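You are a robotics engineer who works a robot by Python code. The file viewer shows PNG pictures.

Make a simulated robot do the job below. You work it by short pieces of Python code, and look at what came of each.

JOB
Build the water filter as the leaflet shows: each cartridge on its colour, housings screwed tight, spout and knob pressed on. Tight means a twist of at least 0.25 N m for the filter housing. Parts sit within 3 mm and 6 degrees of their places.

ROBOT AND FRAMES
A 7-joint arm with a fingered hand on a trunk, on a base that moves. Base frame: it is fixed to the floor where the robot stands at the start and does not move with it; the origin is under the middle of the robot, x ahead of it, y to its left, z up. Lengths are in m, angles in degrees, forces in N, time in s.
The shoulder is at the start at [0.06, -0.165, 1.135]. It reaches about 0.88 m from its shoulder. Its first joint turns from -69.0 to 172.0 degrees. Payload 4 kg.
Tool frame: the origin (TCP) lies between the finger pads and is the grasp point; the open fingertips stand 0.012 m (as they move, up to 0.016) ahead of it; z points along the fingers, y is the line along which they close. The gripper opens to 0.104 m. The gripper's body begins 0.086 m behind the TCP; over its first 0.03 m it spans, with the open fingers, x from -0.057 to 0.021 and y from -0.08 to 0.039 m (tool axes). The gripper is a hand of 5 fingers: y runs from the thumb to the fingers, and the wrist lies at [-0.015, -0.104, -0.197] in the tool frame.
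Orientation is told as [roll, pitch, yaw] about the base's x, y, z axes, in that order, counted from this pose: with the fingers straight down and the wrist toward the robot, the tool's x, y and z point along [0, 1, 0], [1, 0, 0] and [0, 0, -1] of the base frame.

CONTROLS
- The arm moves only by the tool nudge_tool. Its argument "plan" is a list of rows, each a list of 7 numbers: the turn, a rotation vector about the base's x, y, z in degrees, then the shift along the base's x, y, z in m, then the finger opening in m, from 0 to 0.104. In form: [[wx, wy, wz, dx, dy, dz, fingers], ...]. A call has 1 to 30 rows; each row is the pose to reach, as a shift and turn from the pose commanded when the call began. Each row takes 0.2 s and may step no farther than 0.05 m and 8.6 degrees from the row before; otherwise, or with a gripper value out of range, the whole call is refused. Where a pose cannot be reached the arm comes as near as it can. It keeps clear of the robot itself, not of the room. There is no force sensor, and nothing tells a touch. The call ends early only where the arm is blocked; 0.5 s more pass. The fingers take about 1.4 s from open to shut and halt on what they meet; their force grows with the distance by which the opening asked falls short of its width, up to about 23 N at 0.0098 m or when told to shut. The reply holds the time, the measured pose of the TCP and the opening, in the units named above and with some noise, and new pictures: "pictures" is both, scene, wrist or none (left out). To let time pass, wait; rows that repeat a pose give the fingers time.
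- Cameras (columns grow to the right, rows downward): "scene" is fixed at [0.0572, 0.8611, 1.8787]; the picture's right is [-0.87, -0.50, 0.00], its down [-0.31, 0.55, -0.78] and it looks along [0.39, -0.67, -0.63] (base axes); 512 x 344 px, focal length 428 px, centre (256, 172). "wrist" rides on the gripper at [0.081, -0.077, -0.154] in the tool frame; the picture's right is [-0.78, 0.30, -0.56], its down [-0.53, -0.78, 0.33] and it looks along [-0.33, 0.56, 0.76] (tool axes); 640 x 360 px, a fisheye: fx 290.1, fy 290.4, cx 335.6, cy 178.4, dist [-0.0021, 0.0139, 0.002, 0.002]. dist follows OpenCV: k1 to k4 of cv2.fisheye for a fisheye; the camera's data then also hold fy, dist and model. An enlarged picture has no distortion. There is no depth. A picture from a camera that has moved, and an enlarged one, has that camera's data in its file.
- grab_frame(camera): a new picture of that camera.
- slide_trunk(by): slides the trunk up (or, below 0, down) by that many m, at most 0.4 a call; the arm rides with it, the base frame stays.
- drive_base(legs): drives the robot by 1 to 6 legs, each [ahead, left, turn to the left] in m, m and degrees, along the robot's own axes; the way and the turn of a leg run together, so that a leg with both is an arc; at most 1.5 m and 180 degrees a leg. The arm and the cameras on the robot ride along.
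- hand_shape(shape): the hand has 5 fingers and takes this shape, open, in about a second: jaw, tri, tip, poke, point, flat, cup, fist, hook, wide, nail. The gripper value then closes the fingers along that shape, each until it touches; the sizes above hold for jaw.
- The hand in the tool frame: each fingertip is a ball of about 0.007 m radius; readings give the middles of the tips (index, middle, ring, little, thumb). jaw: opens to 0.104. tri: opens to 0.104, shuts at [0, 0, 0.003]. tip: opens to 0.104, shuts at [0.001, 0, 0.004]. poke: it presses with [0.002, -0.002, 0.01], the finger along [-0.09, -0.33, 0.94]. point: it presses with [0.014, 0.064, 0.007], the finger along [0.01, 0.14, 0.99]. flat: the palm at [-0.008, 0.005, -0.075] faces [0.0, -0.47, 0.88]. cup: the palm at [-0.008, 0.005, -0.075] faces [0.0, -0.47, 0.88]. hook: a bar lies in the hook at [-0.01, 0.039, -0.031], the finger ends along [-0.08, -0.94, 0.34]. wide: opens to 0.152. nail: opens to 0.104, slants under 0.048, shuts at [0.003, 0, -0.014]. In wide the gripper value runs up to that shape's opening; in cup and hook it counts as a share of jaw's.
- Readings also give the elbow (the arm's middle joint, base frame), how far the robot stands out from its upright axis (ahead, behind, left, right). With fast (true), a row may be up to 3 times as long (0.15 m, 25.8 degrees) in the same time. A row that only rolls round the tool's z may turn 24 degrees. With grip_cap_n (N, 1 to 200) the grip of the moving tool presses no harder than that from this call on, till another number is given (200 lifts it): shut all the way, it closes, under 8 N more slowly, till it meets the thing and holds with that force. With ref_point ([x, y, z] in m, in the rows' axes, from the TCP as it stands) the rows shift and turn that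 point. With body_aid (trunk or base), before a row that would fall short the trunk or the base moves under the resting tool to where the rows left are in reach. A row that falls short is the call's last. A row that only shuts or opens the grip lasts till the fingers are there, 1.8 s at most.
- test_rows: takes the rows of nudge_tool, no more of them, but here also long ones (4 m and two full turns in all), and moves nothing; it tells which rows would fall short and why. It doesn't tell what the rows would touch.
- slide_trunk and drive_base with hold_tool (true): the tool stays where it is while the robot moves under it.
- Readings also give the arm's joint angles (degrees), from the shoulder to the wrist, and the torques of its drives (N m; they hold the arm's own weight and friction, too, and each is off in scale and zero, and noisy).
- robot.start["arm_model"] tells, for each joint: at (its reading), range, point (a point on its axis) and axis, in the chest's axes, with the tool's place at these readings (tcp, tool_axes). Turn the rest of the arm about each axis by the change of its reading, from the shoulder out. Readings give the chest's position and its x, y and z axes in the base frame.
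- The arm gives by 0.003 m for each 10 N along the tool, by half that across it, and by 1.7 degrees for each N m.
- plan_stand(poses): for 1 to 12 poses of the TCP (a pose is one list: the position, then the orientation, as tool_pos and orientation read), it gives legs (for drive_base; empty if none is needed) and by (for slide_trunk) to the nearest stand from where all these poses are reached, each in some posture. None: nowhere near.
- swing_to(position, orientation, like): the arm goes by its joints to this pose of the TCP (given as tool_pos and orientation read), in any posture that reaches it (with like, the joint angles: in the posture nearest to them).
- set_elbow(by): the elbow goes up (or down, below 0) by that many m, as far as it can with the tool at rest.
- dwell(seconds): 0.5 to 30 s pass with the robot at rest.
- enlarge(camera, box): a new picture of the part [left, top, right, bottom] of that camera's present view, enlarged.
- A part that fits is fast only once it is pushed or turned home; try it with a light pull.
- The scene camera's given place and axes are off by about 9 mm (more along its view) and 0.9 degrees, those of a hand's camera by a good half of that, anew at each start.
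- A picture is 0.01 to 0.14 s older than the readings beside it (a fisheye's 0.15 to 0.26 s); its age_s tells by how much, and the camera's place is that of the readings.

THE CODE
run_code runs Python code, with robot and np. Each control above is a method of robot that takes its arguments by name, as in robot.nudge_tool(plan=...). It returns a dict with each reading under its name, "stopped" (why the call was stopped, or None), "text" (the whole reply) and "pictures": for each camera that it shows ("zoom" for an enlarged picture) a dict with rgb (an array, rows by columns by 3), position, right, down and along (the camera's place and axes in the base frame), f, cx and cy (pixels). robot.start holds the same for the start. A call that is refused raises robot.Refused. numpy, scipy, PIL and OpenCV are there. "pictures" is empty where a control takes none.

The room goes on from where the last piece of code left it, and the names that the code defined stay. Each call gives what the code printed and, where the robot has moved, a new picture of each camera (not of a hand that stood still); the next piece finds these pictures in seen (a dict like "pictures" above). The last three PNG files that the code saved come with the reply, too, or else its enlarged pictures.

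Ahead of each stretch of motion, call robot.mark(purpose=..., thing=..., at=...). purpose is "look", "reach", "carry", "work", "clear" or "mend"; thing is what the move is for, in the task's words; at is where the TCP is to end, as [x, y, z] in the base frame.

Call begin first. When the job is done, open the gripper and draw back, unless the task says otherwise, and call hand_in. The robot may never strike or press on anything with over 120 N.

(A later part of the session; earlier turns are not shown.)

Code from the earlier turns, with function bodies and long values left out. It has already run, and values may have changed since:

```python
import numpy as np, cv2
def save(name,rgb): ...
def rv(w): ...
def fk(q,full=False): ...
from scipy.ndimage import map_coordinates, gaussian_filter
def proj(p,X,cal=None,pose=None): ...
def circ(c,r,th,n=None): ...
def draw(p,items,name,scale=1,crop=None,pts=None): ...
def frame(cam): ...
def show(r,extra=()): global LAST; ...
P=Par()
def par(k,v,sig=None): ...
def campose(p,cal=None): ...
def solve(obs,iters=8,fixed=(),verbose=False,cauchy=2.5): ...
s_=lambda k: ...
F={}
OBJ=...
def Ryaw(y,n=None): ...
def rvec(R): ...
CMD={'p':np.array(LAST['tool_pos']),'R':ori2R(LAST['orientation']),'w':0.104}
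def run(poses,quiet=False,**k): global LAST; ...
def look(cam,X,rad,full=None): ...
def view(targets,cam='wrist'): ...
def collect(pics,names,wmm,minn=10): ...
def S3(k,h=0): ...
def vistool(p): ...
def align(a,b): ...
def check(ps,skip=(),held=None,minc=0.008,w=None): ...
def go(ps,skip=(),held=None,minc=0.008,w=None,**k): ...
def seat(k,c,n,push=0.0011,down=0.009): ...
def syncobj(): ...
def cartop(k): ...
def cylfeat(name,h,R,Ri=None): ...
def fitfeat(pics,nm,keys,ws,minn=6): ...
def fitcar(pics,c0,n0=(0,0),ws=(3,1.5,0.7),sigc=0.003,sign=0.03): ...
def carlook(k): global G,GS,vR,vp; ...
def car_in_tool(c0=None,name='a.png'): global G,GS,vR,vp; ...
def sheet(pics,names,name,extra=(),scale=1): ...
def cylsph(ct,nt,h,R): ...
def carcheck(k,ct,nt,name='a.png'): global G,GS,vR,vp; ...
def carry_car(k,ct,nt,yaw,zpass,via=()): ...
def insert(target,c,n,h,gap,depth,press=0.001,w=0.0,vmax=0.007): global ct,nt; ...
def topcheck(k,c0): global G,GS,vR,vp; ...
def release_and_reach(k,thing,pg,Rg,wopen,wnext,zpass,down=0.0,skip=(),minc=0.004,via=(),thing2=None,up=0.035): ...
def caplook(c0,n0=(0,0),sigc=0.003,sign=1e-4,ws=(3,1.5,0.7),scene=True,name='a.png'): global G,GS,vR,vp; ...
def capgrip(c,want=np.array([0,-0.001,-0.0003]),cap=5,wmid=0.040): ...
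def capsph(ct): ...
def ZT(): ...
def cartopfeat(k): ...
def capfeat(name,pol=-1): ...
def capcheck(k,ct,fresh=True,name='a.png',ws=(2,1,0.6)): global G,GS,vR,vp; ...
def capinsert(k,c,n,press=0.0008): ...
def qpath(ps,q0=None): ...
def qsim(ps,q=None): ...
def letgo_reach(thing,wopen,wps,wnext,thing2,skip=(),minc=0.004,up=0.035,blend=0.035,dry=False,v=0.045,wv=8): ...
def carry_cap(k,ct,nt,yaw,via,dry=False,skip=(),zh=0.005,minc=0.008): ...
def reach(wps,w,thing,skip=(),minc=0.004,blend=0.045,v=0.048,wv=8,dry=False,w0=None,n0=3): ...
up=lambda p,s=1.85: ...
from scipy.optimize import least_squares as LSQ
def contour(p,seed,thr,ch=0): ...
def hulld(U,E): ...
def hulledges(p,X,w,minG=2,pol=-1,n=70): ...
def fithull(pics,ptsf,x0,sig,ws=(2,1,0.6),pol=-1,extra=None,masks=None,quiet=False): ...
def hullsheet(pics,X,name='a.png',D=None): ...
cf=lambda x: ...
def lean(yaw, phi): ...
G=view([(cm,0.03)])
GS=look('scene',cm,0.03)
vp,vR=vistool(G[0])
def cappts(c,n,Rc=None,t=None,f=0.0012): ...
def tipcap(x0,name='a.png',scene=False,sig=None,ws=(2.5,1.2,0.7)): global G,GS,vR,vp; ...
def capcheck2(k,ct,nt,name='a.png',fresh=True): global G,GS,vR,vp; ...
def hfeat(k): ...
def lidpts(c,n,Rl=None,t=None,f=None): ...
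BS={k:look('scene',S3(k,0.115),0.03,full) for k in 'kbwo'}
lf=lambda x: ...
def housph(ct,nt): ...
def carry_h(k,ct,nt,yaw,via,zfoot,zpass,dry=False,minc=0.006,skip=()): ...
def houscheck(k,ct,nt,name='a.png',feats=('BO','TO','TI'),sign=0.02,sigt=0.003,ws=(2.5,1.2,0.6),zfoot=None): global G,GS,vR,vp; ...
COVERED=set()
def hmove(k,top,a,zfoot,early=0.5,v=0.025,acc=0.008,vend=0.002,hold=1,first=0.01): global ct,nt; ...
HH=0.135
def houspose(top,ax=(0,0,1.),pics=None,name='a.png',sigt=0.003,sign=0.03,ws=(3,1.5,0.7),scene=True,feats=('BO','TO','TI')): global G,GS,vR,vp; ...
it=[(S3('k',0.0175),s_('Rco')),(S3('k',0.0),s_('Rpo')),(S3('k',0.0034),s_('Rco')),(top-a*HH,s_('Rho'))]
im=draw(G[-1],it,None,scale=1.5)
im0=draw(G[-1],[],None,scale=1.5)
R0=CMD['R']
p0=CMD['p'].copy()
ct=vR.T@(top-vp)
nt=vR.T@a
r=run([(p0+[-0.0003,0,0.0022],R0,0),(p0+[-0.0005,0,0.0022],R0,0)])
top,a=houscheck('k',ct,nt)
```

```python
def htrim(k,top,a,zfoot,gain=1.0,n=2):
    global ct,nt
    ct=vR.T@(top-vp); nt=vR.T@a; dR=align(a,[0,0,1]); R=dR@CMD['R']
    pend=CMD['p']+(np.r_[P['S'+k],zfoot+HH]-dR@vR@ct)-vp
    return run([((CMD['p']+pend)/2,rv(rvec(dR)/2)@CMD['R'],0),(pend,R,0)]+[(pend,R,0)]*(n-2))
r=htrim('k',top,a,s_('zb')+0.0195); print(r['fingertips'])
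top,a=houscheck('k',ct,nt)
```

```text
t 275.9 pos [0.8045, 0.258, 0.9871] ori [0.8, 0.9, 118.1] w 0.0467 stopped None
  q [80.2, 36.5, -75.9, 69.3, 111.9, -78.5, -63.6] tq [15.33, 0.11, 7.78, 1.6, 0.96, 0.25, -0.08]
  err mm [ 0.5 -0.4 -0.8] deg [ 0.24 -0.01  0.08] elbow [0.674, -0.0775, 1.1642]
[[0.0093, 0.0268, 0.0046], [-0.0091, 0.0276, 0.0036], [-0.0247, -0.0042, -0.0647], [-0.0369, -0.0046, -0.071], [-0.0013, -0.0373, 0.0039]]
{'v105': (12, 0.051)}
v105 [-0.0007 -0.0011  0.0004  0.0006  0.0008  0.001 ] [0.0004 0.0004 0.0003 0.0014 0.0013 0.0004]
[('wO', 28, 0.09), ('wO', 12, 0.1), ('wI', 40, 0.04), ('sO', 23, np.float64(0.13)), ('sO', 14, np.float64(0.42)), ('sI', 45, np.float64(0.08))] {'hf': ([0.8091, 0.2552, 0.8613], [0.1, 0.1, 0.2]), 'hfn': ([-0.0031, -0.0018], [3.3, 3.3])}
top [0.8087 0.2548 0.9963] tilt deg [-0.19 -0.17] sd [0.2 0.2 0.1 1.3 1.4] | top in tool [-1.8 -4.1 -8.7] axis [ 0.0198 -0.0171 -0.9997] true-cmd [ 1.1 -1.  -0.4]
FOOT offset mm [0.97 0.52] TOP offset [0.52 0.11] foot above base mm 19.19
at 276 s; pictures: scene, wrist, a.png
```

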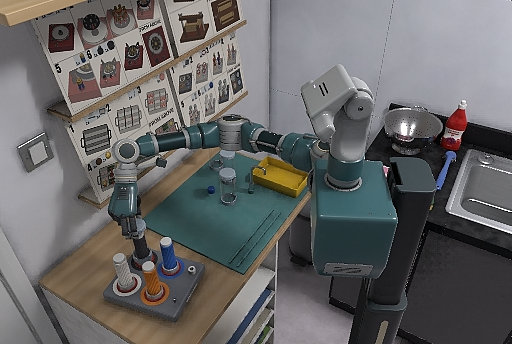

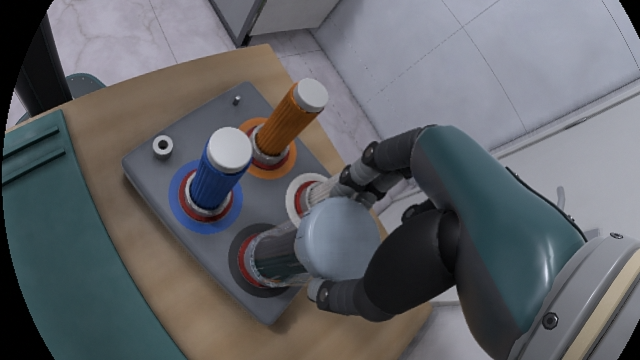

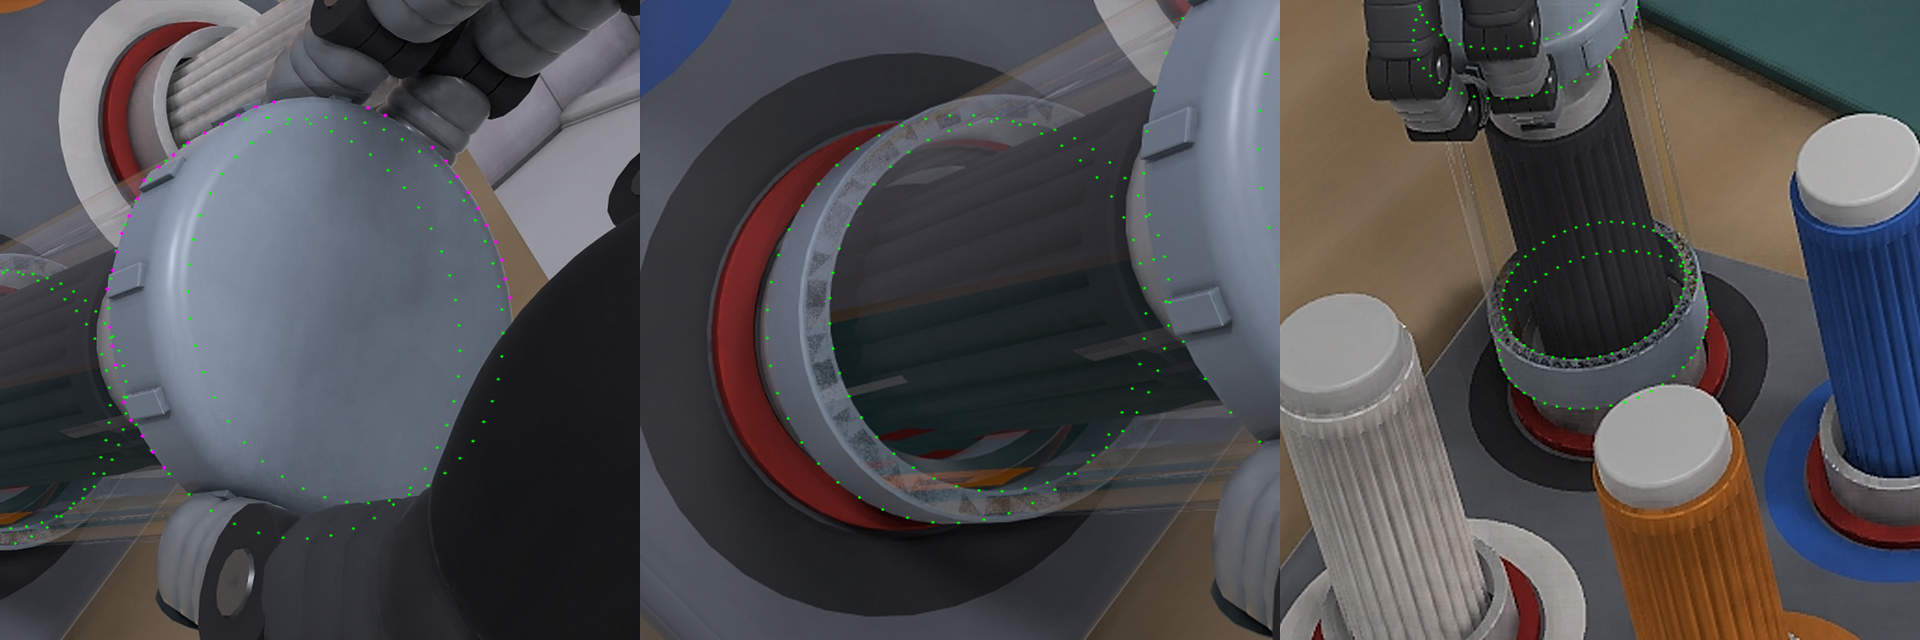

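```python
robot.mark(purpose='carry',thing='filter housing',at=[0.808,0.255,0.975])
p0=CMD['p'].copy(); R0=CMD['R']; ct=vR.T@(top-vp); nt=vR.T@a; d=np.r_[P['Sk']-(top-a*HH)[:2],0]
r=run([(p0+d+[0,0,z],R0,0) for z in(0,-0.0005,-0.0015,-0.003,-0.0045)]); print(r['fingertips'])
top,a=houscheck('k',ct,nt)
```

```text
t 277.3 pos [0.8051, 0.2574, 0.983] ori [1.0, 0.9, 118.1] w 0.0473 stopped None
  q [79.8, 36.6, -76.8, 69.2, 112.2, -77.7, -64.1] tq [15.19, 0.84, 7.82, 2.13, 1.07, 0.27, 0.01]
  err mm [ 2.1 -0.5 -0.4] deg [0.14 0.17 0.08] elbow [0.6716, -0.077, 1.1651]
[[0.0093, 0.0268, 0.0046], [-0.0091, 0.0276, 0.0036], [-0.0247, -0.0042, -0.0647], [-0.0369, -0.0046, -0.071], [0.0007, -0.0373, 0.003]]
{'v106': (11, 0.044)}
v106 [-0.0009 -0.0001 -0.0001 -0.0013  0.0003 -0.0009] [0.0004 0.0004 0.0003 0.0014 0.0013 0.0004]
[('wO', 30, 0.06), ('wO', 11, 0.13), ('wI', 44, 0.03), ('sO', 17, np.float64(0.13)), ('sO', 13, np.float64(0.53)), ('sI', 45, np.float64(0.12))] {'hf': ([0.8078, 0.2545, 0.8566], [0.1, 0.1, 0.2]), 'hfn': ([0.0007, -0.0005], [3.3, 3.2])}
top [0.8082 0.2543 0.9915] tilt deg [ 0.18 -0.09] sd [0.2 0.2 0.1 1.3 1.3] | top in tool [-1.9 -4.1 -8.6] axis [ 0.0159 -0.0194 -0.9997] true-cmd [ 1.5 -1.1 -0.5]
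FOOT offset mm [-0.38 -0.22] TOP offset [ 0.05 -0.45] foot above base mm 14.46
at 277 s; pictures: scene, wrist, a.png
```

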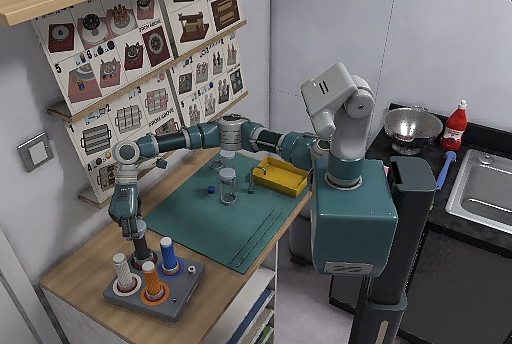

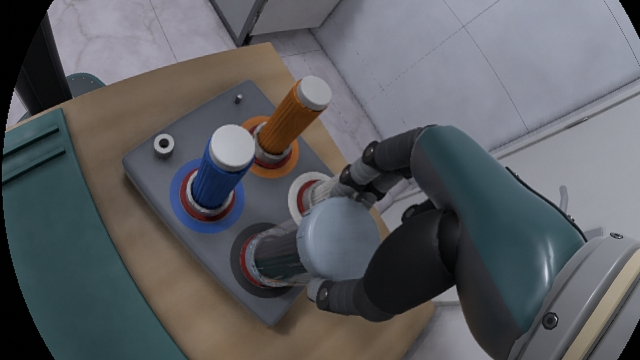

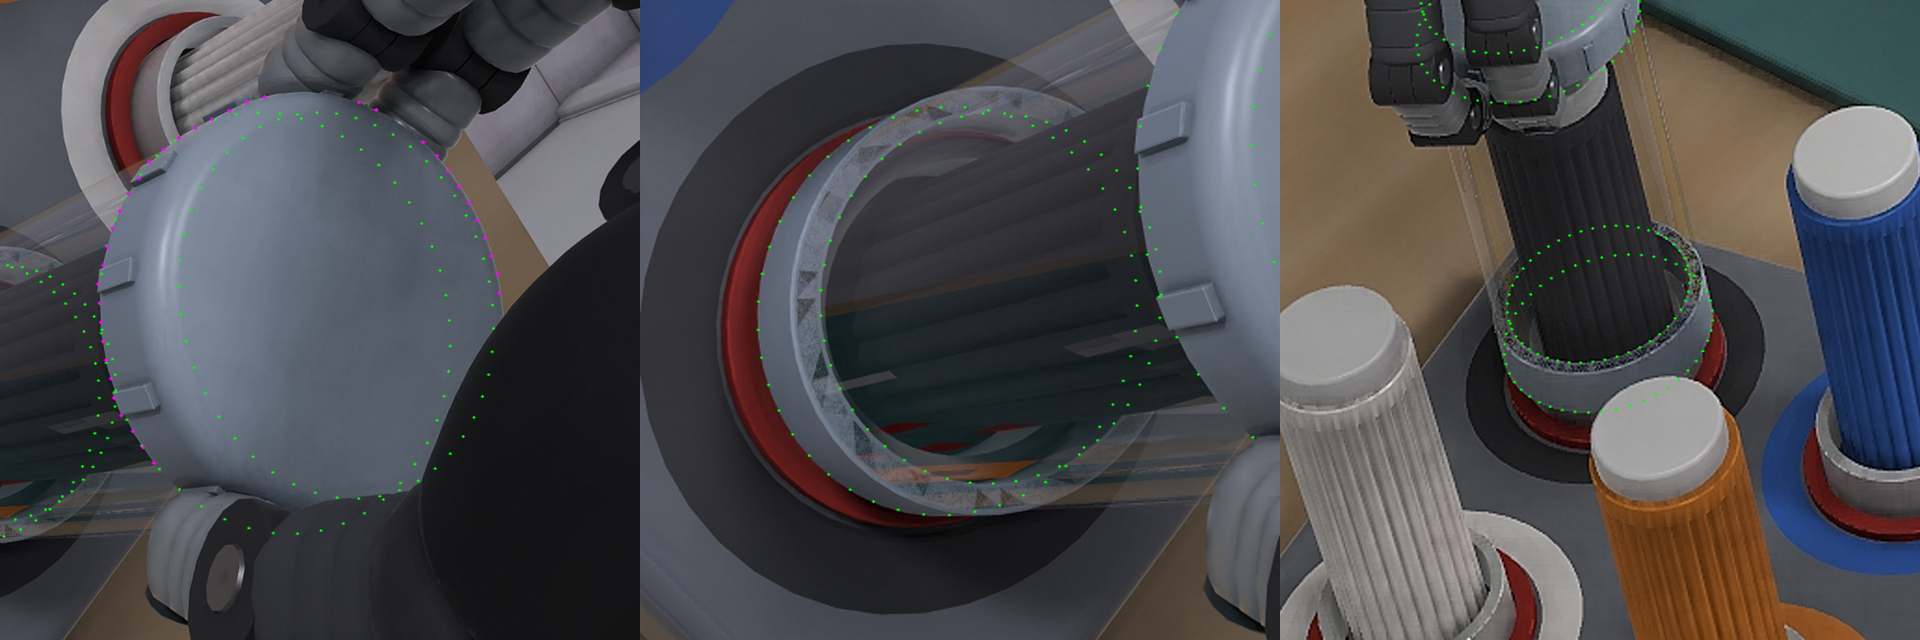

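```python
p0=CMD['p'].copy(); ct=vR.T@(top-vp); nt=vR.T@a
r=run([(p0+[0,0,z],R0,0) for z in(-0.002,-0.004,-0.006)]); print(r['fingertips'])
top,a=houscheck('k',ct,nt)
```

```text
t 278.1 pos [0.8045, 0.2574, 0.9803] ori [0.8, 0.9, 118.1] w 0.0477 stopped None
  q [79.5, 36.5, -76.7, 69.2, 111.9, -77.3, -64.3] tq [12.47, 0.3, 6.12, 1.33, 0.58, 0.03, -0.04]
  err mm [ 1.5 -0.5  2.9] deg [ 0.24 -0.01  0.08] elbow [0.6714, -0.0744, 1.1676]
[[0.0093, 0.0268, 0.0046], [-0.0091, 0.0276, 0.0036], [-0.0247, -0.0042, -0.0647], [-0.0369, -0.0046, -0.071], [0.0007, -0.0373, 0.003]]
{'v107': (12, 0.049)}
v107 [ 0.0006 -0.0007 -0.0004 -0.0002  0.0003  0.0011] [0.0004 0.0004 0.0003 0.0013 0.0013 0.0004]
[('wO', 30, 0.09), ('wO', 13, 0.1), ('wI', 46, 0.04), ('sO', 17, np.float64(0.1)), ('sO', 12, np.float64(0.41)), ('sI', 45, np.float64(0.1))] {'hf': ([0.8081, 0.2547, 0.8546], [0.1, 0.1, 0.2]), 'hfn': ([0.0018, -0.0005], [3.3, 3.3])}
top [0.8081 0.2551 0.9897] tilt deg [-0.02  0.22] sd [0.2 0.2 0.1 1.3 1.3] | top in tool [-1.6 -3.9 -8.9] axis [ 0.0133 -0.0129 -0.9998] true-cmd [ 1.8 -0.2  3.3]
FOOT offset mm [-0.01 -0.12] TOP offset [-0.05  0.39] foot above base mm 12.62
at 278 s; pictures: scene, wrist, a.png
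```

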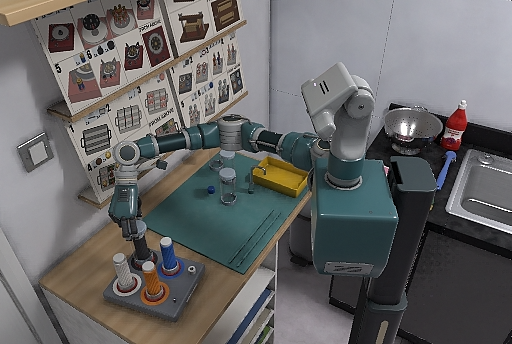

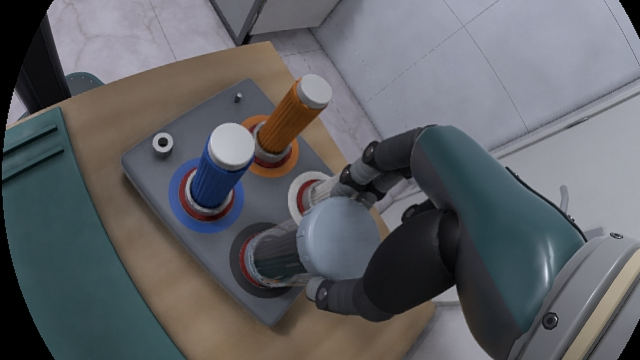

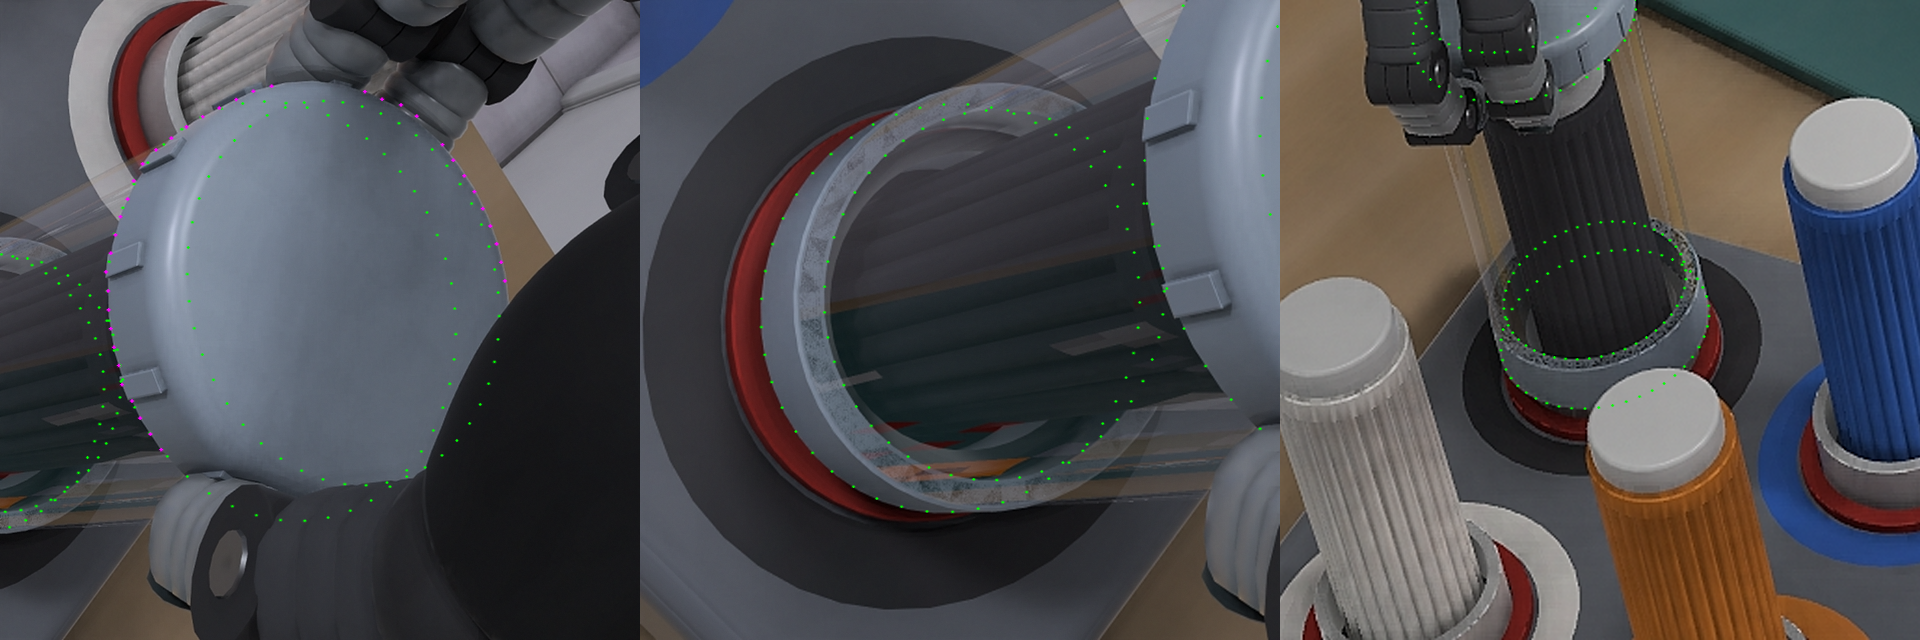

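```python
OFF=np.array([0.0014,-0.0007])
def yawof(R): return np.degrees(np.arctan2(R[1,1],R[0,1]))
def arc(k,deg,dz,w,step=8.0,start=None,ease=True,ctr=None):
    "rows that turn the hand about the socket's axis by deg (below 0: clockwise) and shift it by dz"
    p0,R0=start or (CMD['p'],CMD['R']); A=np.r_[(P['S'+k]-OFF) if ctr is None else ctr,p0[2]]
    for n in range(1,80):
        i=np.arange(n); st=np.minimum(step,np.minimum(step*0.4*(i+1),step*0.4*(n-i))) if ease else np.full(n,step)
        if st.sum()>=abs(deg): break
    f=np.cumsum(st)/st.sum(); out=[]
    for t in f:
        Rz=rv([0,0,np.radians(deg*t)]); out.append((A+Rz@(p0-A)+[0,0,dz*t],Rz@R0,w))
    return out
def twist(r=None):
    "axes of the joints in the base frame"
    r=r or LAST; q=np.array(r['joint angles']); pp,RR,Pj,A=fk(q,True); CR=np.array(r['chest axes']).T
    return (CR@A.T).T,(CR@Pj.T).T+np.array(r['chest position'])
ct=vR.T@(top-vp); nt=vR.T@a
ps=arc('k',-143,-0.0015,0.0); Q=qsim(ps); print(Q.min(0).round(),Q.max(0).round())
robot.mark(purpose='work',thing='filter housing',at=list(map(float,ps[-1][0])))
r=go(ps,skip=['cark','colk'],w=0.056); print(r['fingertips']); print(twist()[0][:,2].round(2))
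COVERED.add('k')
top,a=houscheck('k',ct,nt)
```

```text
[  77.   30.  -86.   71.   46. -102.  -61.    0.] [ 82.  47. -76. 102. 111. -56. 108.   0.]
20 rows; clear [('carw', (0.0303, 4, 0)), ('carb', (0.0355, 13, 20)), ('ledge', (0.0385, 0, 62))] wrist dist 0.447..0.560 every row is in reach
t 282.5 pos [0.8121, 0.256, 0.9787] ori [1.2, 0.9, -25.0] w 0.0485 stopped None
  q [84.4, 30.1, -87.6, 93.0, 50.7, -102.1, 109.3] tq [11.78, -1.94, 5.97, 0.79, -0.08, 0.21, 0.0]
  err mm [0.9 0.3 2.8] deg [ 0.17 -0.3  -0.02] elbow [0.6777, -0.0355, 1.1806]
[[0.008, 0.0273, 0.0038], [-0.0085, 0.0282, 0.0034], [-0.0247, -0.0042, -0.0647], [-0.0369, -0.0046, -0.071], [0.0007, -0.0373, 0.003]]
[ 0.   -1.   -0.09  1.   -0.01  0.56 -0.81]
{'v108': (13, 0.043)}
v108 [-0.0009 -0.0013  0.0003  0.0014  0.0036  0.0225] [0.0005 0.0005 0.0002 0.0017 0.0018 0.0004]
[('wO', 30, 0.03), ('wO', 14, 0.11), ('wI', 44, 0.03), ('sO', 18, np.float64(0.04)), ('sO', 10, np.float64(0.43)), ('sI', 44, np.float64(0.1))] {'hf': ([0.8082, 0.255, 0.8536], [0.1, 0.1, 0.2]), 'hfn': ([0.0029, -0.0073], [3.3, 3.2])}
top [0.8084 0.2548 0.9887] tilt deg [ 0.12 -0.04] sd [0.2 0.2 0.2 1.5 1.2] | top in tool [-1.7 -4.3 -9.7] axis [ 0.0202 -0.0169 -0.9997] true-cmd [ 1.7 -0.8  3.1]
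FOOT offset mm [0.02 0.23] TOP offset [0.31 0.13] foot above base mm 11.66
at 282 s; pictures: scene, wrist, a.png
```

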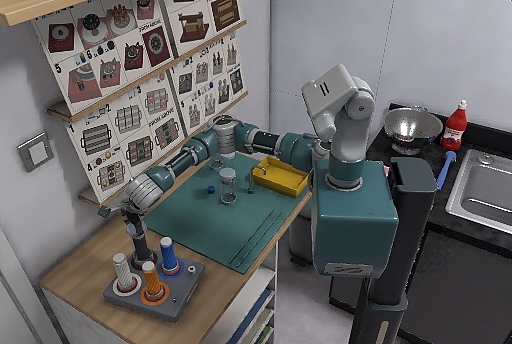

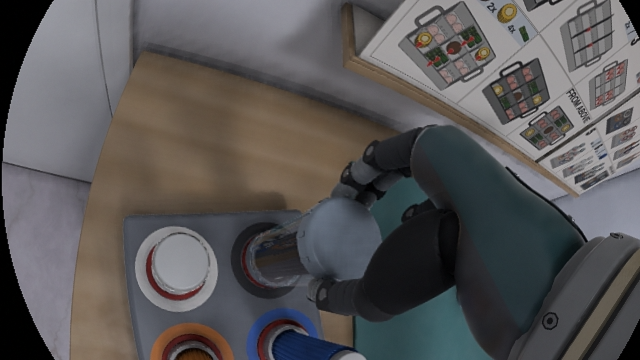

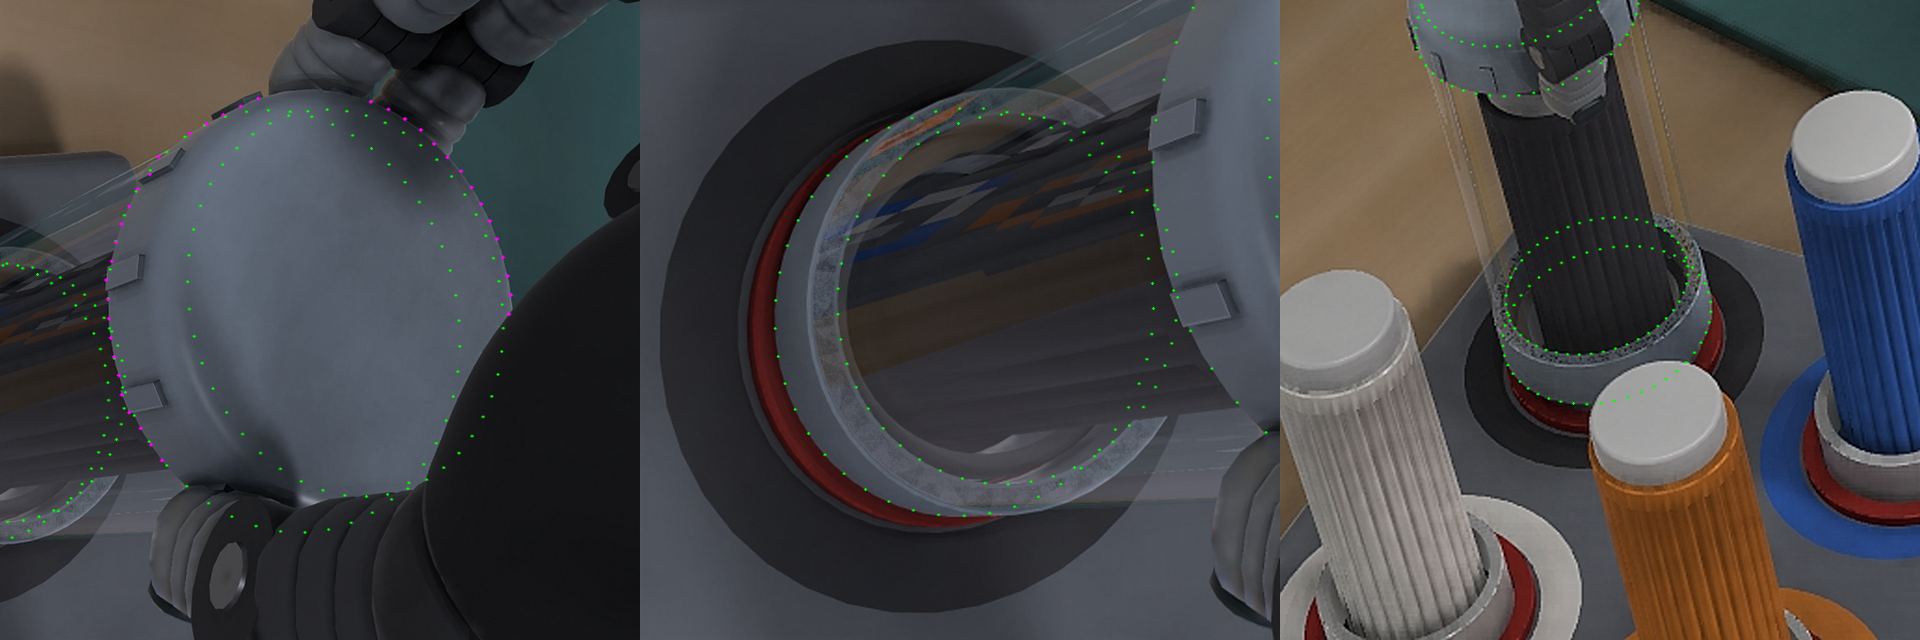

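```python
B0={k:P[k].copy() for k in ['Sk','Sw','Sb','So','sock']}; BC=B0['Sk'].copy(); BASE=np.zeros(3); PIN0=np.array([0.632,0.330])
def bxy(p0,x=None):
    x=BASE if x is None else x; c,s=np.cos(x[2]),np.sin(x[2]); return BC+x[:2]+np.array([[c,-s],[s,c]])@(np.array(p0)-BC)
def setbase(x):
    for k in B0: P[k][:]=bxy(B0[k],x)
def basefit(ws=(4,2,1,0.6),name=None):
    global BP
    full=frame('scene'); BP=[look('scene',S3(k,0.005),0.03,full) for k in 'kwbo']
    nm=['pro'+k for k in 'kwbo']+['socko','socki']+['colo'+k for k in 'kwbo' if k not in COVERED]; x=BASE.copy()
    for w in ws:
        setbase(x); N=collect(BP,nm,w,8)
        def f(x): setbase(x); return np.concatenate([o() for o in N])
        x=LSQ(f,x,x_scale=[1e-3,1e-3,1e-2],loss='cauchy').x
    setbase(x); BASE[:]=x
    for k in 'kwbo':
        for o in('car','col','H'):
            if o+k in OBJ: OBJ[o+k][:2]=P['S'+k]
    OBJ['sock'][:2]=P['sock']; OBJ['pin'][:2]=bxy(PIN0)
    print('BASE shift at black socket mm',(x[:2]*1000).round(2),'turn deg',np.degrees(x[2]).round(2),'res',np.median(abs(f(x))).round(2))
    if name: sheet([BP[0],BP[2],BP[3]],nm,name)
basefit(name='a.png')
# the same fit on the pictures from before the housing, as a zero
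nm=['pro'+k for k in 'kwbo']+['socko','socki']+['colo'+k for k in 'kwbo']; x=np.zeros(3)
for w in (2,1,0.6):
    setbase(x); N=collect(list(BS.values()),nm,w,8)
    def f(x): setbase(x); return np.concatenate([o() for o in N])
    x=LSQ(f,x,x_scale=[1e-3,1e-3,1e-2],loss='cauchy').x
print('before',x[:2]*1000,np.degrees(x[2]),len(N)); setbase(BASE)
```

```text
BASE shift at black socket mm [-0.07  0.18] turn deg 0.06 res 0.4
before [-0.1013  0.2164] 0.07041454198468908 24
at 282 s; pictures: a.png
```

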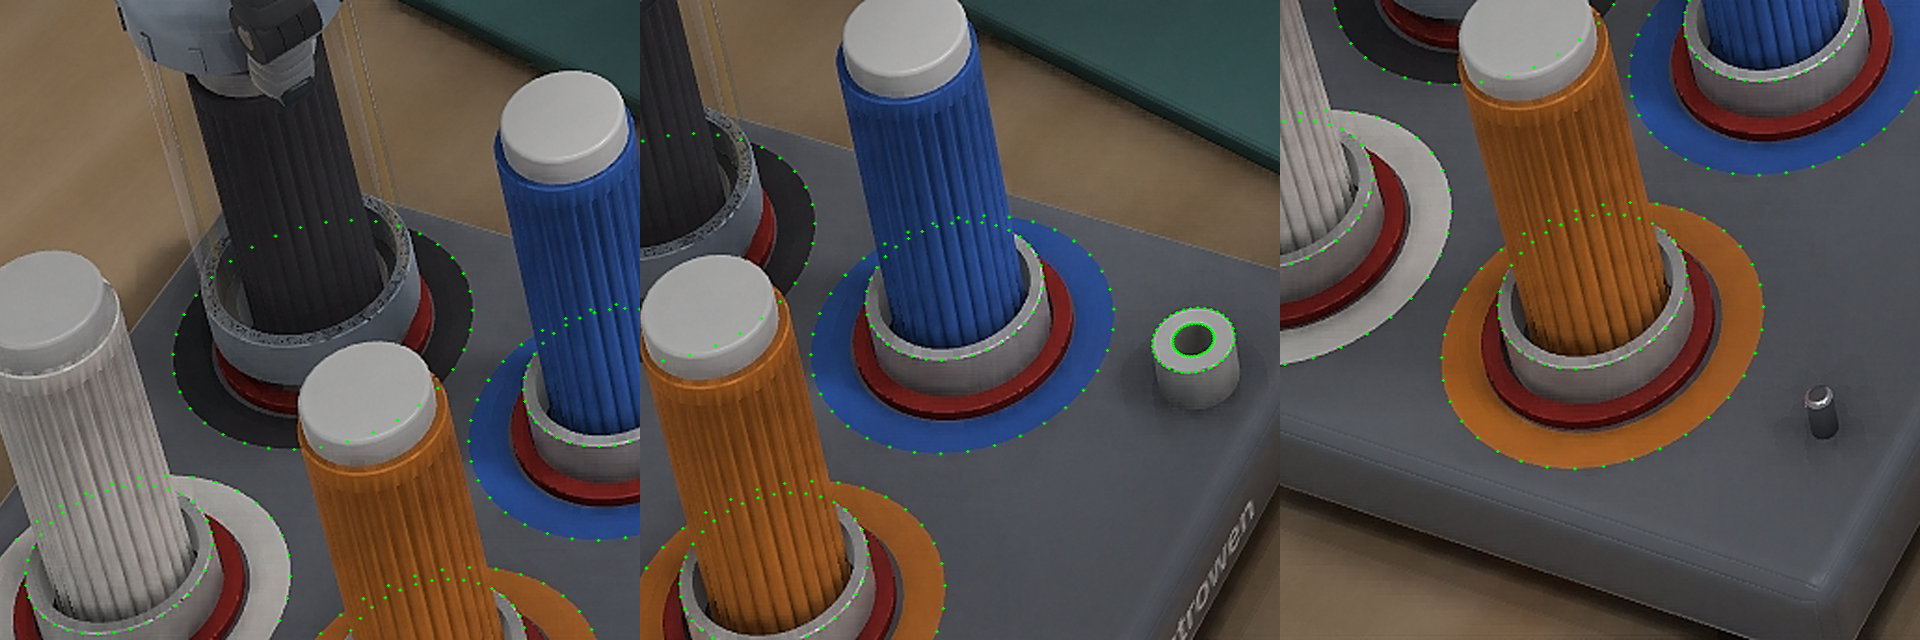

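```python
BASE[:]=0; setbase(BASE); BBIAS=np.array([-0.0001,0.0002,np.radians(0.07)])
for k in 'kwbo':
    for o in('car','col'): OBJ[o+k][:2]=P['S'+k]
HG=np.array([-0.0008,-0.0032,-0.009]); WO=0.074
def rewind(k,yaw1,ztop,unload=0.0,cap=12,step=16.0):
    "opens, turns back to yaw1 and closes on the lid whose top is at ztop"
    p0=CMD['p']+[0,0,unload]; R0=CMD['R']; y0=yawof(R0)
    if y0>yaw1: y0-=360
    rows=([(p0,R0,0.0)] if unload else [])+[(p0,R0,WO)]
    z=ztop+HG[2]-0.0003; A=np.r_[P['S'+k]-OFF,z]; R1=Ryaw(yaw1); pg=A-np.r_[(R1@HG)[:2],0]
    tot=yaw1-y0-12; n=int(np.ceil(tot/step+0.6)); st=np.ones(n); st[0]=st[-1]=0.7; ys=y0+6+np.cumsum(st)/st.sum()*tot
    rows+=[(A,Ryaw(y0+6),WO)]+[(A,Ryaw(y),WO) for y in ys]+[(pg,R1,WO-0.008)]
    check(rows[2:],skip=['car'+k,'col'+k,'H'+k],minc=0.004)
    robot.mark(purpose='work',thing='filter housing',at=list(map(float,pg)))
    run(rows,quiet=True,grip_cap_n=12)
    return run([(pg,R1,0.0)],quiet=True,grip_cap_n=cap)
def stroke(k,deg,dz,hold=1,**kw):
    ps=arc(k,deg,dz,0.0,**kw); check(ps,skip=['car'+k,'col'+k,'H'+k],w=0.056,minc=0.004)
    robot.mark(purpose='work',thing='filter housing',at=list(map(float,ps[-1][0])))
    return run(ps+[ps[-1]]*hold)
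def footz(k,z0,ws=(2.5,1.2,0.6),name=None):
    "height of the foot ring by the fixed camera, taking it as centred on the collar"
    global GS
    GS=look('scene',S3(k,z0+0.008),0.03); par('hf',S3(k,z0),[0.0002,0.0002,0.003]); par('hfn',[0,0],0.003); nm=hfeat('hf'); F['hfBO'][1]['pol']=0
    for w in ws:
        N=collect([GS],['hfBO','hfTI'],w,6); solve(N,fixed=[q for q in P if q not in('hf','hfn')],cauchy=2.0)
    if name: sheet([GS],nm,name)
    z=P['hf'][2]-s_('zb'); print('foot above base mm %.2f'%(z*1000),'off',((P['hf'][:2]-P['S'+k])*1000).round(2),[len(o.E) for o in N]); return z
z1=footz('k',0.0117)
r=rewind('k',122,s_('zb')+z1+HH,unload=0.003); show(r); print(r['fingertips']); z1b=footz('k',z1)
r=stroke('k',-152,-0.0025); print(r['fingertips']); z2=footz('k',z1-0.0015)
top,a=houscheck('k',HG,np.array([0,0,-1.]))
```

```text
foot above base mm 11.39 off [0.01 0.01] [20, 44]
12 rows; clear [('carb', (0.0246, 2, 20)), ('carw', (0.027, 8, 0)), ('ledge', (0.0296, 11, 62))] wrist dist 0.440..0.571 every row is in reach
t 287.8 pos [0.8043, 0.2574, 0.9784] ori [0.3, -0.3, 122.2] w 0.05 stopped None
  q [80.1, 35.8, -77.8, 66.9, 114.8, -78.8, -70.0] tq [14.53, 1.56, 7.36, 1.28, 0.95, 0.23, -0.04]
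[[0.0093, 0.0278, 0.004], [-0.0098, 0.0291, 0.0041], [-0.0249, -0.007, -0.0567], [-0.0358, -0.0077, -0.0629], [0.0001, -0.037, 0.0033]]
foot above base mm 11.41 off [0.01 0.01] [20, 44]
21 rows; clear [('carw', (0.0319, 5, 0)), ('ledge', (0.0333, 0, 62)), ('carb', (0.035, 14, 20))] wrist dist 0.444..0.566 every row is in reach
t 292.4 pos [0.8119, 0.2541, 0.9775] ori [0.3, -0.3, -30.0] w 0.0474 stopped None
  q [85.9, 28.2, -90.3, 91.2, 52.3, -104.5, 114.2] tq [12.26, -1.33, 6.09, 0.96, -0.06, -0.17, -0.04]
  err mm [ 2.  -0.4  0.8] deg [ 0.11 -0.41  0.  ] elbow [0.6747, -0.0271, 1.1874]
[[0.0093, 0.0278, 0.004], [-0.0086, 0.0281, 0.0038], [-0.0248, -0.004, -0.0648], [-0.0369, -0.0062, -0.0711], [0.0001, -0.037, 0.0033]]
foot above base mm 10.19 off [ 0.01 -0.  ] [19, 44]
{'v109': (13, 0.045)}
v109 [-0.0008 -0.0003 -0.0005 -0.0013  0.0027  0.0149] [0.0005 0.0005 0.0002 0.0018 0.0018 0.0005]
[('wO', 30, 0.05), ('wO', 19, 0.13), ('wI', 42, 0.05), ('sO', 20, np.float64(0.12)), ('sO', 10, np.float64(0.7)), ('sI', 43, np.float64(0.1))] {'hf': ([0.8082, 0.2549, 0.8525], [0.1, 0.1, 0.2]), 'hfn': ([-0.0041, -0.0047], [3.4, 3.2])}
top [0.8085 0.2543 0.9874] tilt deg [ 0.17 -0.26] sd [0.2 0.2 0.2 1.5 1.2] | top in tool [-0.6 -3.6 -9.7] axis [ 0.0021  0.0095 -1.    ] true-cmd [ 2.1 -1.4  1.1]
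FOOT offset mm [-0.03  0.19] TOP offset [ 0.38 -0.43] foot above base mm 10.37
at 292 s; pictures: scene, wrist, a.png
```

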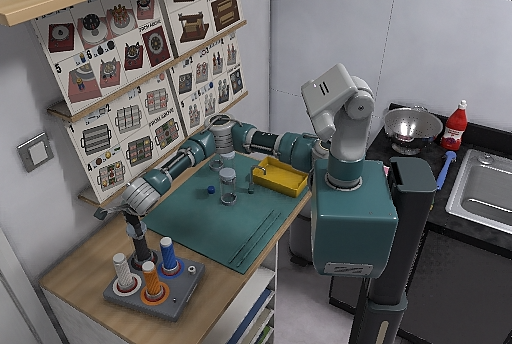

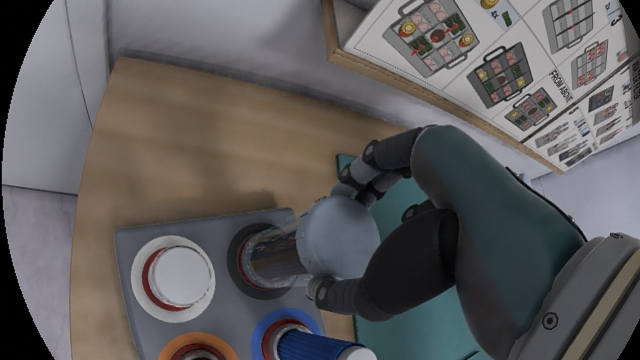

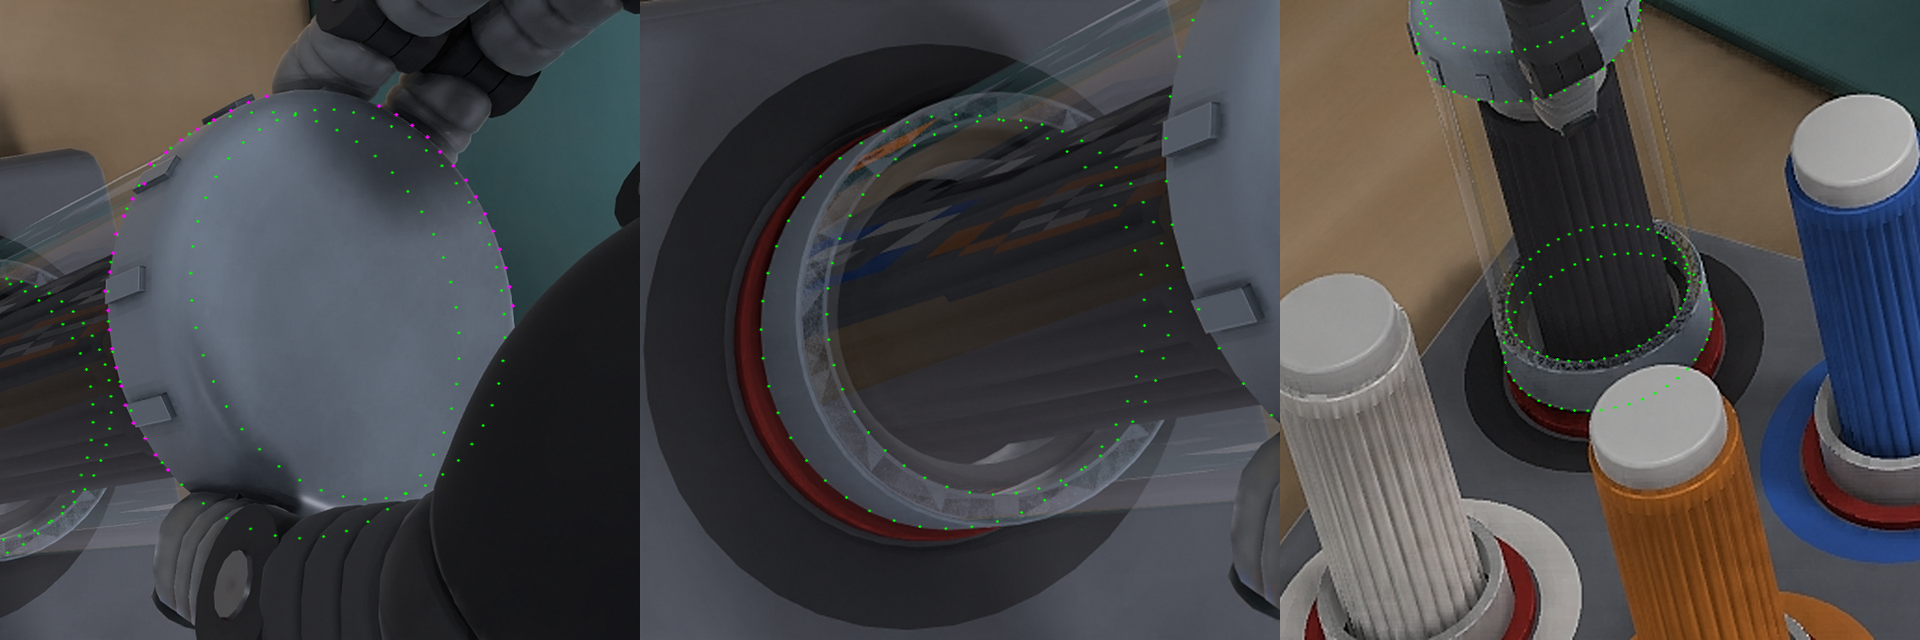

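```python
def basechk():
    global BP
    full=frame('scene'); BP=[look('scene',S3(k,0.005),0.03,full) for k in 'kwbo']
    nm=['pro'+k for k in 'kwbo']+['socko','socki']+['colo'+k for k in 'kwbo' if k not in COVERED]; x=BASE+BBIAS
    for w in (4,2,1,0.6):
        setbase(x); N=collect(BP,nm,w,8)
        def f(x): setbase(x); return np.concatenate([o() for o in N])
        x=LSQ(f,x,x_scale=[1e-3,1e-3,1e-2],loss='cauchy').x
    res=np.median(abs(f(x))); x=x-BBIAS
    if np.hypot(*(x-BASE)[:2])>0.0003 or abs(x-BASE)[2]>0.002: BASE[:]=x; print('*** base moved')
    setbase(BASE)
    for k in 'kwbo':
        for o in('car','col','H'):
            if o+k in OBJ: OBJ[o+k][:2]=P['S'+k]
    OBJ['sock'][:2]=P['sock']; OBJ['pin'][:2]=bxy(PIN0)
    print('base shift mm',(x[:2]*1000).round(2),'turn deg',np.degrees(x[2]).round(2),'res',res.round(2))
def ribphase(pic,top):
    "azimuth of the lid's ribs, modulo 30 degrees, from a picture of its side"
    o,_=campose(pic); a0=np.arctan2(*(o-top)[1::-1]); th=a0+np.radians(np.arange(-50,50.01,0.25)); g=gaussian_filter(pic['rgb'].astype(np.float32).mean(-1),0.7); S=0
    for h in (0.007,0.009,0.011):
        U=proj(pic,circ(top-[0,0,h],0.0287,th)); S=S+map_coordinates(g,[U[:,1],U[:,0]],order=1,mode='nearest')
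    E=np.abs(np.gradient(S)); E=np.minimum(E,np.percentile(E,97)); z=(E*np.exp(12j*th)*np.hanning(len(th))**0.3).sum(); return np.degrees(np.angle(z))/12%30,abs(z)/E.sum()
def ribs(k,zf):
    top=S3(k,zf+HH); p=look('scene',top-[0,0,0.007],0.03); g=view([(top-[0,0,0.007],0.042)])[0]; vR=vistool(g)[1]
    (s,qs),(w,qw)=ribphase(p,top),ribphase(g,top); print('ribs: scene %.1f (%.2f) wrist %.1f (%.2f) in tool %.1f'%(s,qs,w,qw,(w-yawof(vR))%30)); return p,g
basechk(); zf=z2; YA,YB=132,-42
for i in range(2):
    r=rewind('k',YA,s_('zb')+zf+HH,unload=0.001); print('regrip',r['width'],r['joint torques']); ribs('k',zf)
    r=stroke('k',YB-YA,-0.002,step=8.4); print(r['fingertips']); zf=footz('k',zf-0.00145); ribs('k',zf); basechk()
```

```text
base shift mm [ 0.03 -0.02] turn deg -0.01 res 0.4
12 rows; clear [('ledge', (0.0197, 11, 62)), ('carb', (0.0244, 2, 20)), ('carw', (0.0266, 9, 10))] wrist dist 0.441..0.588 every row is in reach
regrip 0.0478 [15.01, 3.35, 7.07, 1.34, 0.71, -0.12, 0.02]
ribs: scene 15.7 (0.16) wrist 23.8 (0.27) in tool 12.0
23 rows; clear [('ledge', (0.0226, 0, 62)), ('carw', (0.0315, 6, 0)), ('carb', (0.0349, 15, 20))] wrist dist 0.444..0.583 every row is in reach
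t 303.7 pos [0.8114, 0.2524, 0.9771] ori [0.2, -0.2, -42.0] w 0.0462 stopped None
  q [87.8, 24.7, -94.1, 85.7, 58.1, -107.3, 124.8] tq [13.3, -3.03, 6.78, 1.32, 0.53, -0.17, -0.08]
  err mm [ 1.8 -1.5  1.1] deg [ 0.01 -0.28  0.  ] elbow [0.6761, -0.0084, 1.2048]
[[0.0096, 0.0267, 0.0035], [-0.0081, 0.0273, 0.0052], [-0.0252, -0.0049, -0.066], [-0.0373, -0.0053, -0.0704], [0.0, -0.0377, 0.0029]]
foot above base mm 8.78 off [ 0. -0.] [17, 45]
ribs: scene 28.9 (0.25) wrist 2.1 (0.35) in tool 14.1
base shift mm [ 0.03 -0.03] turn deg -0.01 res 0.41
13 rows; clear [('ledge', (0.0197, 12, 62)), ('carb', (0.0235, 3, 20)), ('carw', (0.0261, 8, 0))] wrist dist 0.441..0.588 every row is in reach
regrip 0.0477 [15.2, 2.42, 6.93, 0.14, 0.48, 0.25, -0.07]
ribs: scene 20.9 (0.05) wrist 29.2 (0.35) in tool 17.1
23 rows; clear [('ledge', (0.0226, 0, 62)), ('carw', (0.0312, 6, 0)), ('carb', (0.0345, 15, 20))] wrist dist 0.444..0.582 every row is in reach
t 314.6 pos [0.8123, 0.2531, 0.9764] ori [0.1, 0.0, -41.8] w 0.047 stopped None
  q [90.8, 24.4, -98.6, 85.6, 61.7, -104.4, 126.1] tq [13.35, -0.75, 6.4, -0.08, 0.31, -0.63, -0.12]
  err mm [ 2.7 -0.8  1.9] deg [ 0.07 -0.07  0.2 ] elbow [0.6775, -0.0023, 1.2176]
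[[0.0104, 0.0269, 0.0036], [-0.0074, 0.028, 0.004], [-0.0264, -0.0044, -0.0653], [-0.0373, -0.005, -0.0708], [0.0007, -0.038, 0.003]]
foot above base mm 7.43 off [0.01 0.01] [18, 44]
ribs: scene 2.4 (0.20) wrist 6.9 (0.35) in tool 18.7
base shift mm [ 0.03 -0.04] turn deg -0.01 res 0.4
at 315 s; pictures: scene, wrist, 1082_zoom.png, 1083_zoom.png, 1084_zoom.png
```

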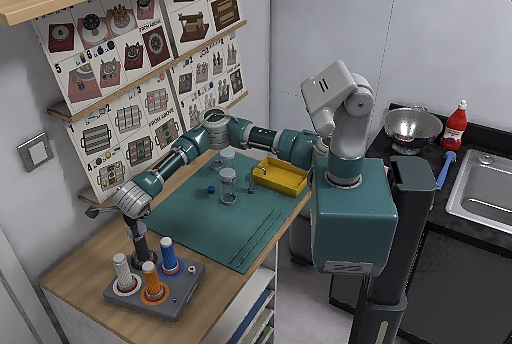

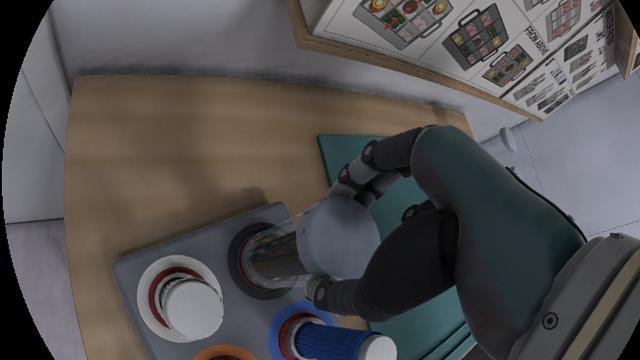

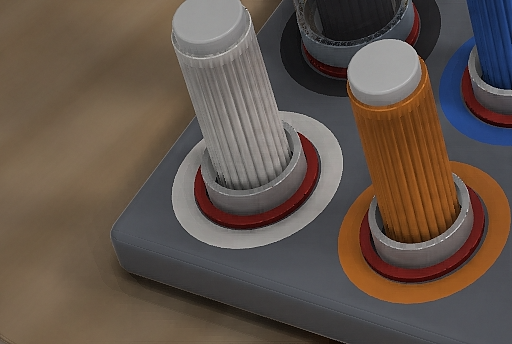

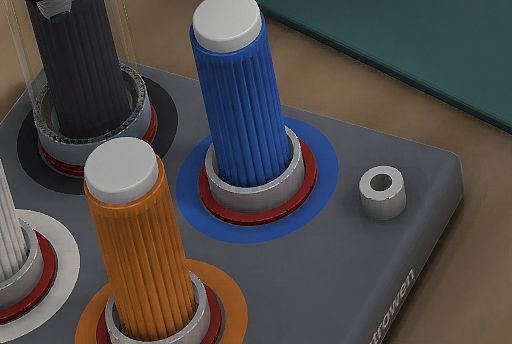

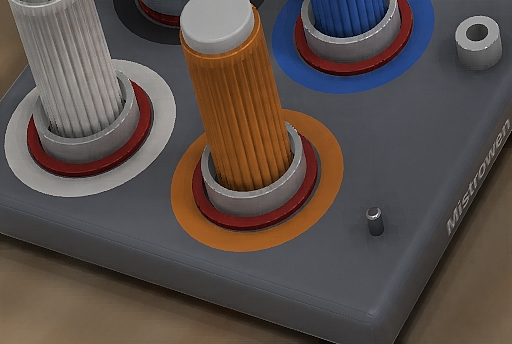

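```python
def ribs(k,zf,quiet=False):
    top=S3(k,zf+HH); g=view([(top-[0,0,0.007],0.042)])[0]; vR=vistool(g)[1]; w,qw=ribphase(g,top)
    if not quiet: print('ribs: %.1f (%.2f) in tool %.1f'%(w,qw,(w-yawof(vR))%30))
    return w,(w-yawof(vR))%30
def cycle(k,zf,ya,yb,unload=0.001,cap=12):
    r=rewind(k,ya,s_('zb')+zf+HH,unload=unload,cap=cap); print('regrip',r['width'],r['joint torques']); a0=ribs(k,zf)[1]
    dz=(yb-ya)/360*0.0029; r=stroke(k,yb-ya,dz-0.0005,step=8.4); print(r['fingertips'][:2],r['fingertips'][4]); z=footz(k,zf+dz); a1=ribs(k,z)[1]; basechk()
    slip=(a1-a0+10)%30-10; print('sank mm %.2f of %.2f; rib lag %.1f'%((zf-z)*1000,-dz*1000,slip))
    return z,(abs(z-zf-dz)<0.00025 and abs(slip-2)<3)
for i in range(2):
    zf,ok=cycle('k',zf,YA,YB)
    if not ok: break
save('a.png',up(GS,2.5))
```

```text
13 rows; clear [('ledge', (0.0197, 12, 62)), ('carb', (0.023, 3, 20)), ('carw', (0.0257, 8, 0))] wrist dist 0.440..0.587 every row is in reach
regrip 0.054 [15.42, 0.12, 7.12, 0.03, 0.93, 0.07, -0.04]
ribs: 5.8 (0.25) in tool 23.8
23 rows; clear [('ledge', (0.0226, 0, 62)), ('carw', (0.0308, 6, 0)), ('carb', (0.0342, 15, 20))] wrist dist 0.446..0.584 every row is in reach
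t 325.1 pos [0.8104, 0.2531, 0.9733] ori [0.3, -0.1, -42.0] w 0.0473 stopped None
  q [92.7, 24.1, -101.2, 85.9, 63.6, -103.2, 127.4] tq [12.91, 0.05, 6.09, -0.36, 0.32, -0.68, -0.17]
  err mm [ 0.8 -0.8  0. ] deg [ 0.16 -0.28  0.  ] elbow [0.6755, -0.0005, 1.2247]
[[0.0096, 0.0282, 0.0039], [-0.0093, 0.0289, 0.0037]] [-0.0004, -0.0356, 0.0025]
foot above base mm 6.04 off [0.01 0.01] [18, 41]
ribs: 12.3 (0.27) in tool 24.5
base shift mm [ 0.02 -0.04] turn deg -0.01 res 0.4
sank mm 1.38 of 1.40; rib lag 0.7
13 rows; clear [('ledge', (0.0197, 12, 62)), ('carb', (0.0226, 3, 20)), ('carw', (0.0254, 10, 10))] wrist dist 0.440..0.587 every row is in reach
regrip 0.0483 [15.56, -0.47, 7.09, 0.46, 1.14, 0.15, -0.03]
ribs: 13.6 (0.28) in tool 1.4
23 rows; clear [('ledge', (0.0226, 0, 62)), ('carw', (0.0305, 6, 0)), ('carb', (0.034, 15, 20))] wrist dist 0.444..0.583 every row is in reach
t 336.1 pos [0.811, 0.2537, 0.9717] ori [0.3, -0.1, -42.2] w 0.0472 stopped None
  q [94.4, 23.6, -104.9, 85.9, 65.8, -100.6, 128.9] tq [13.8, -0.27, 6.59, -0.77, 0.1, -0.76, -0.12]
  err mm [ 1.4 -0.2 -0.2] deg [ 0.16 -0.28 -0.2 ] elbow [0.6735, 0.0018, 1.24]
[[0.0091, 0.028, 0.004], [-0.0081, 0.0287, 0.0047]] [0.0, -0.0365, 0.0027]
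foot above base mm 4.25 off [-0.   -0.01] [16, 25]
ribs: 17.2 (0.23) in tool 29.4
base shift mm [ 0.03 -0.04] turn deg -0.01 res 0.4
sank mm 1.79 of 1.40; rib lag -2.0
at 336 s; pictures: scene, wrist, a.png
```

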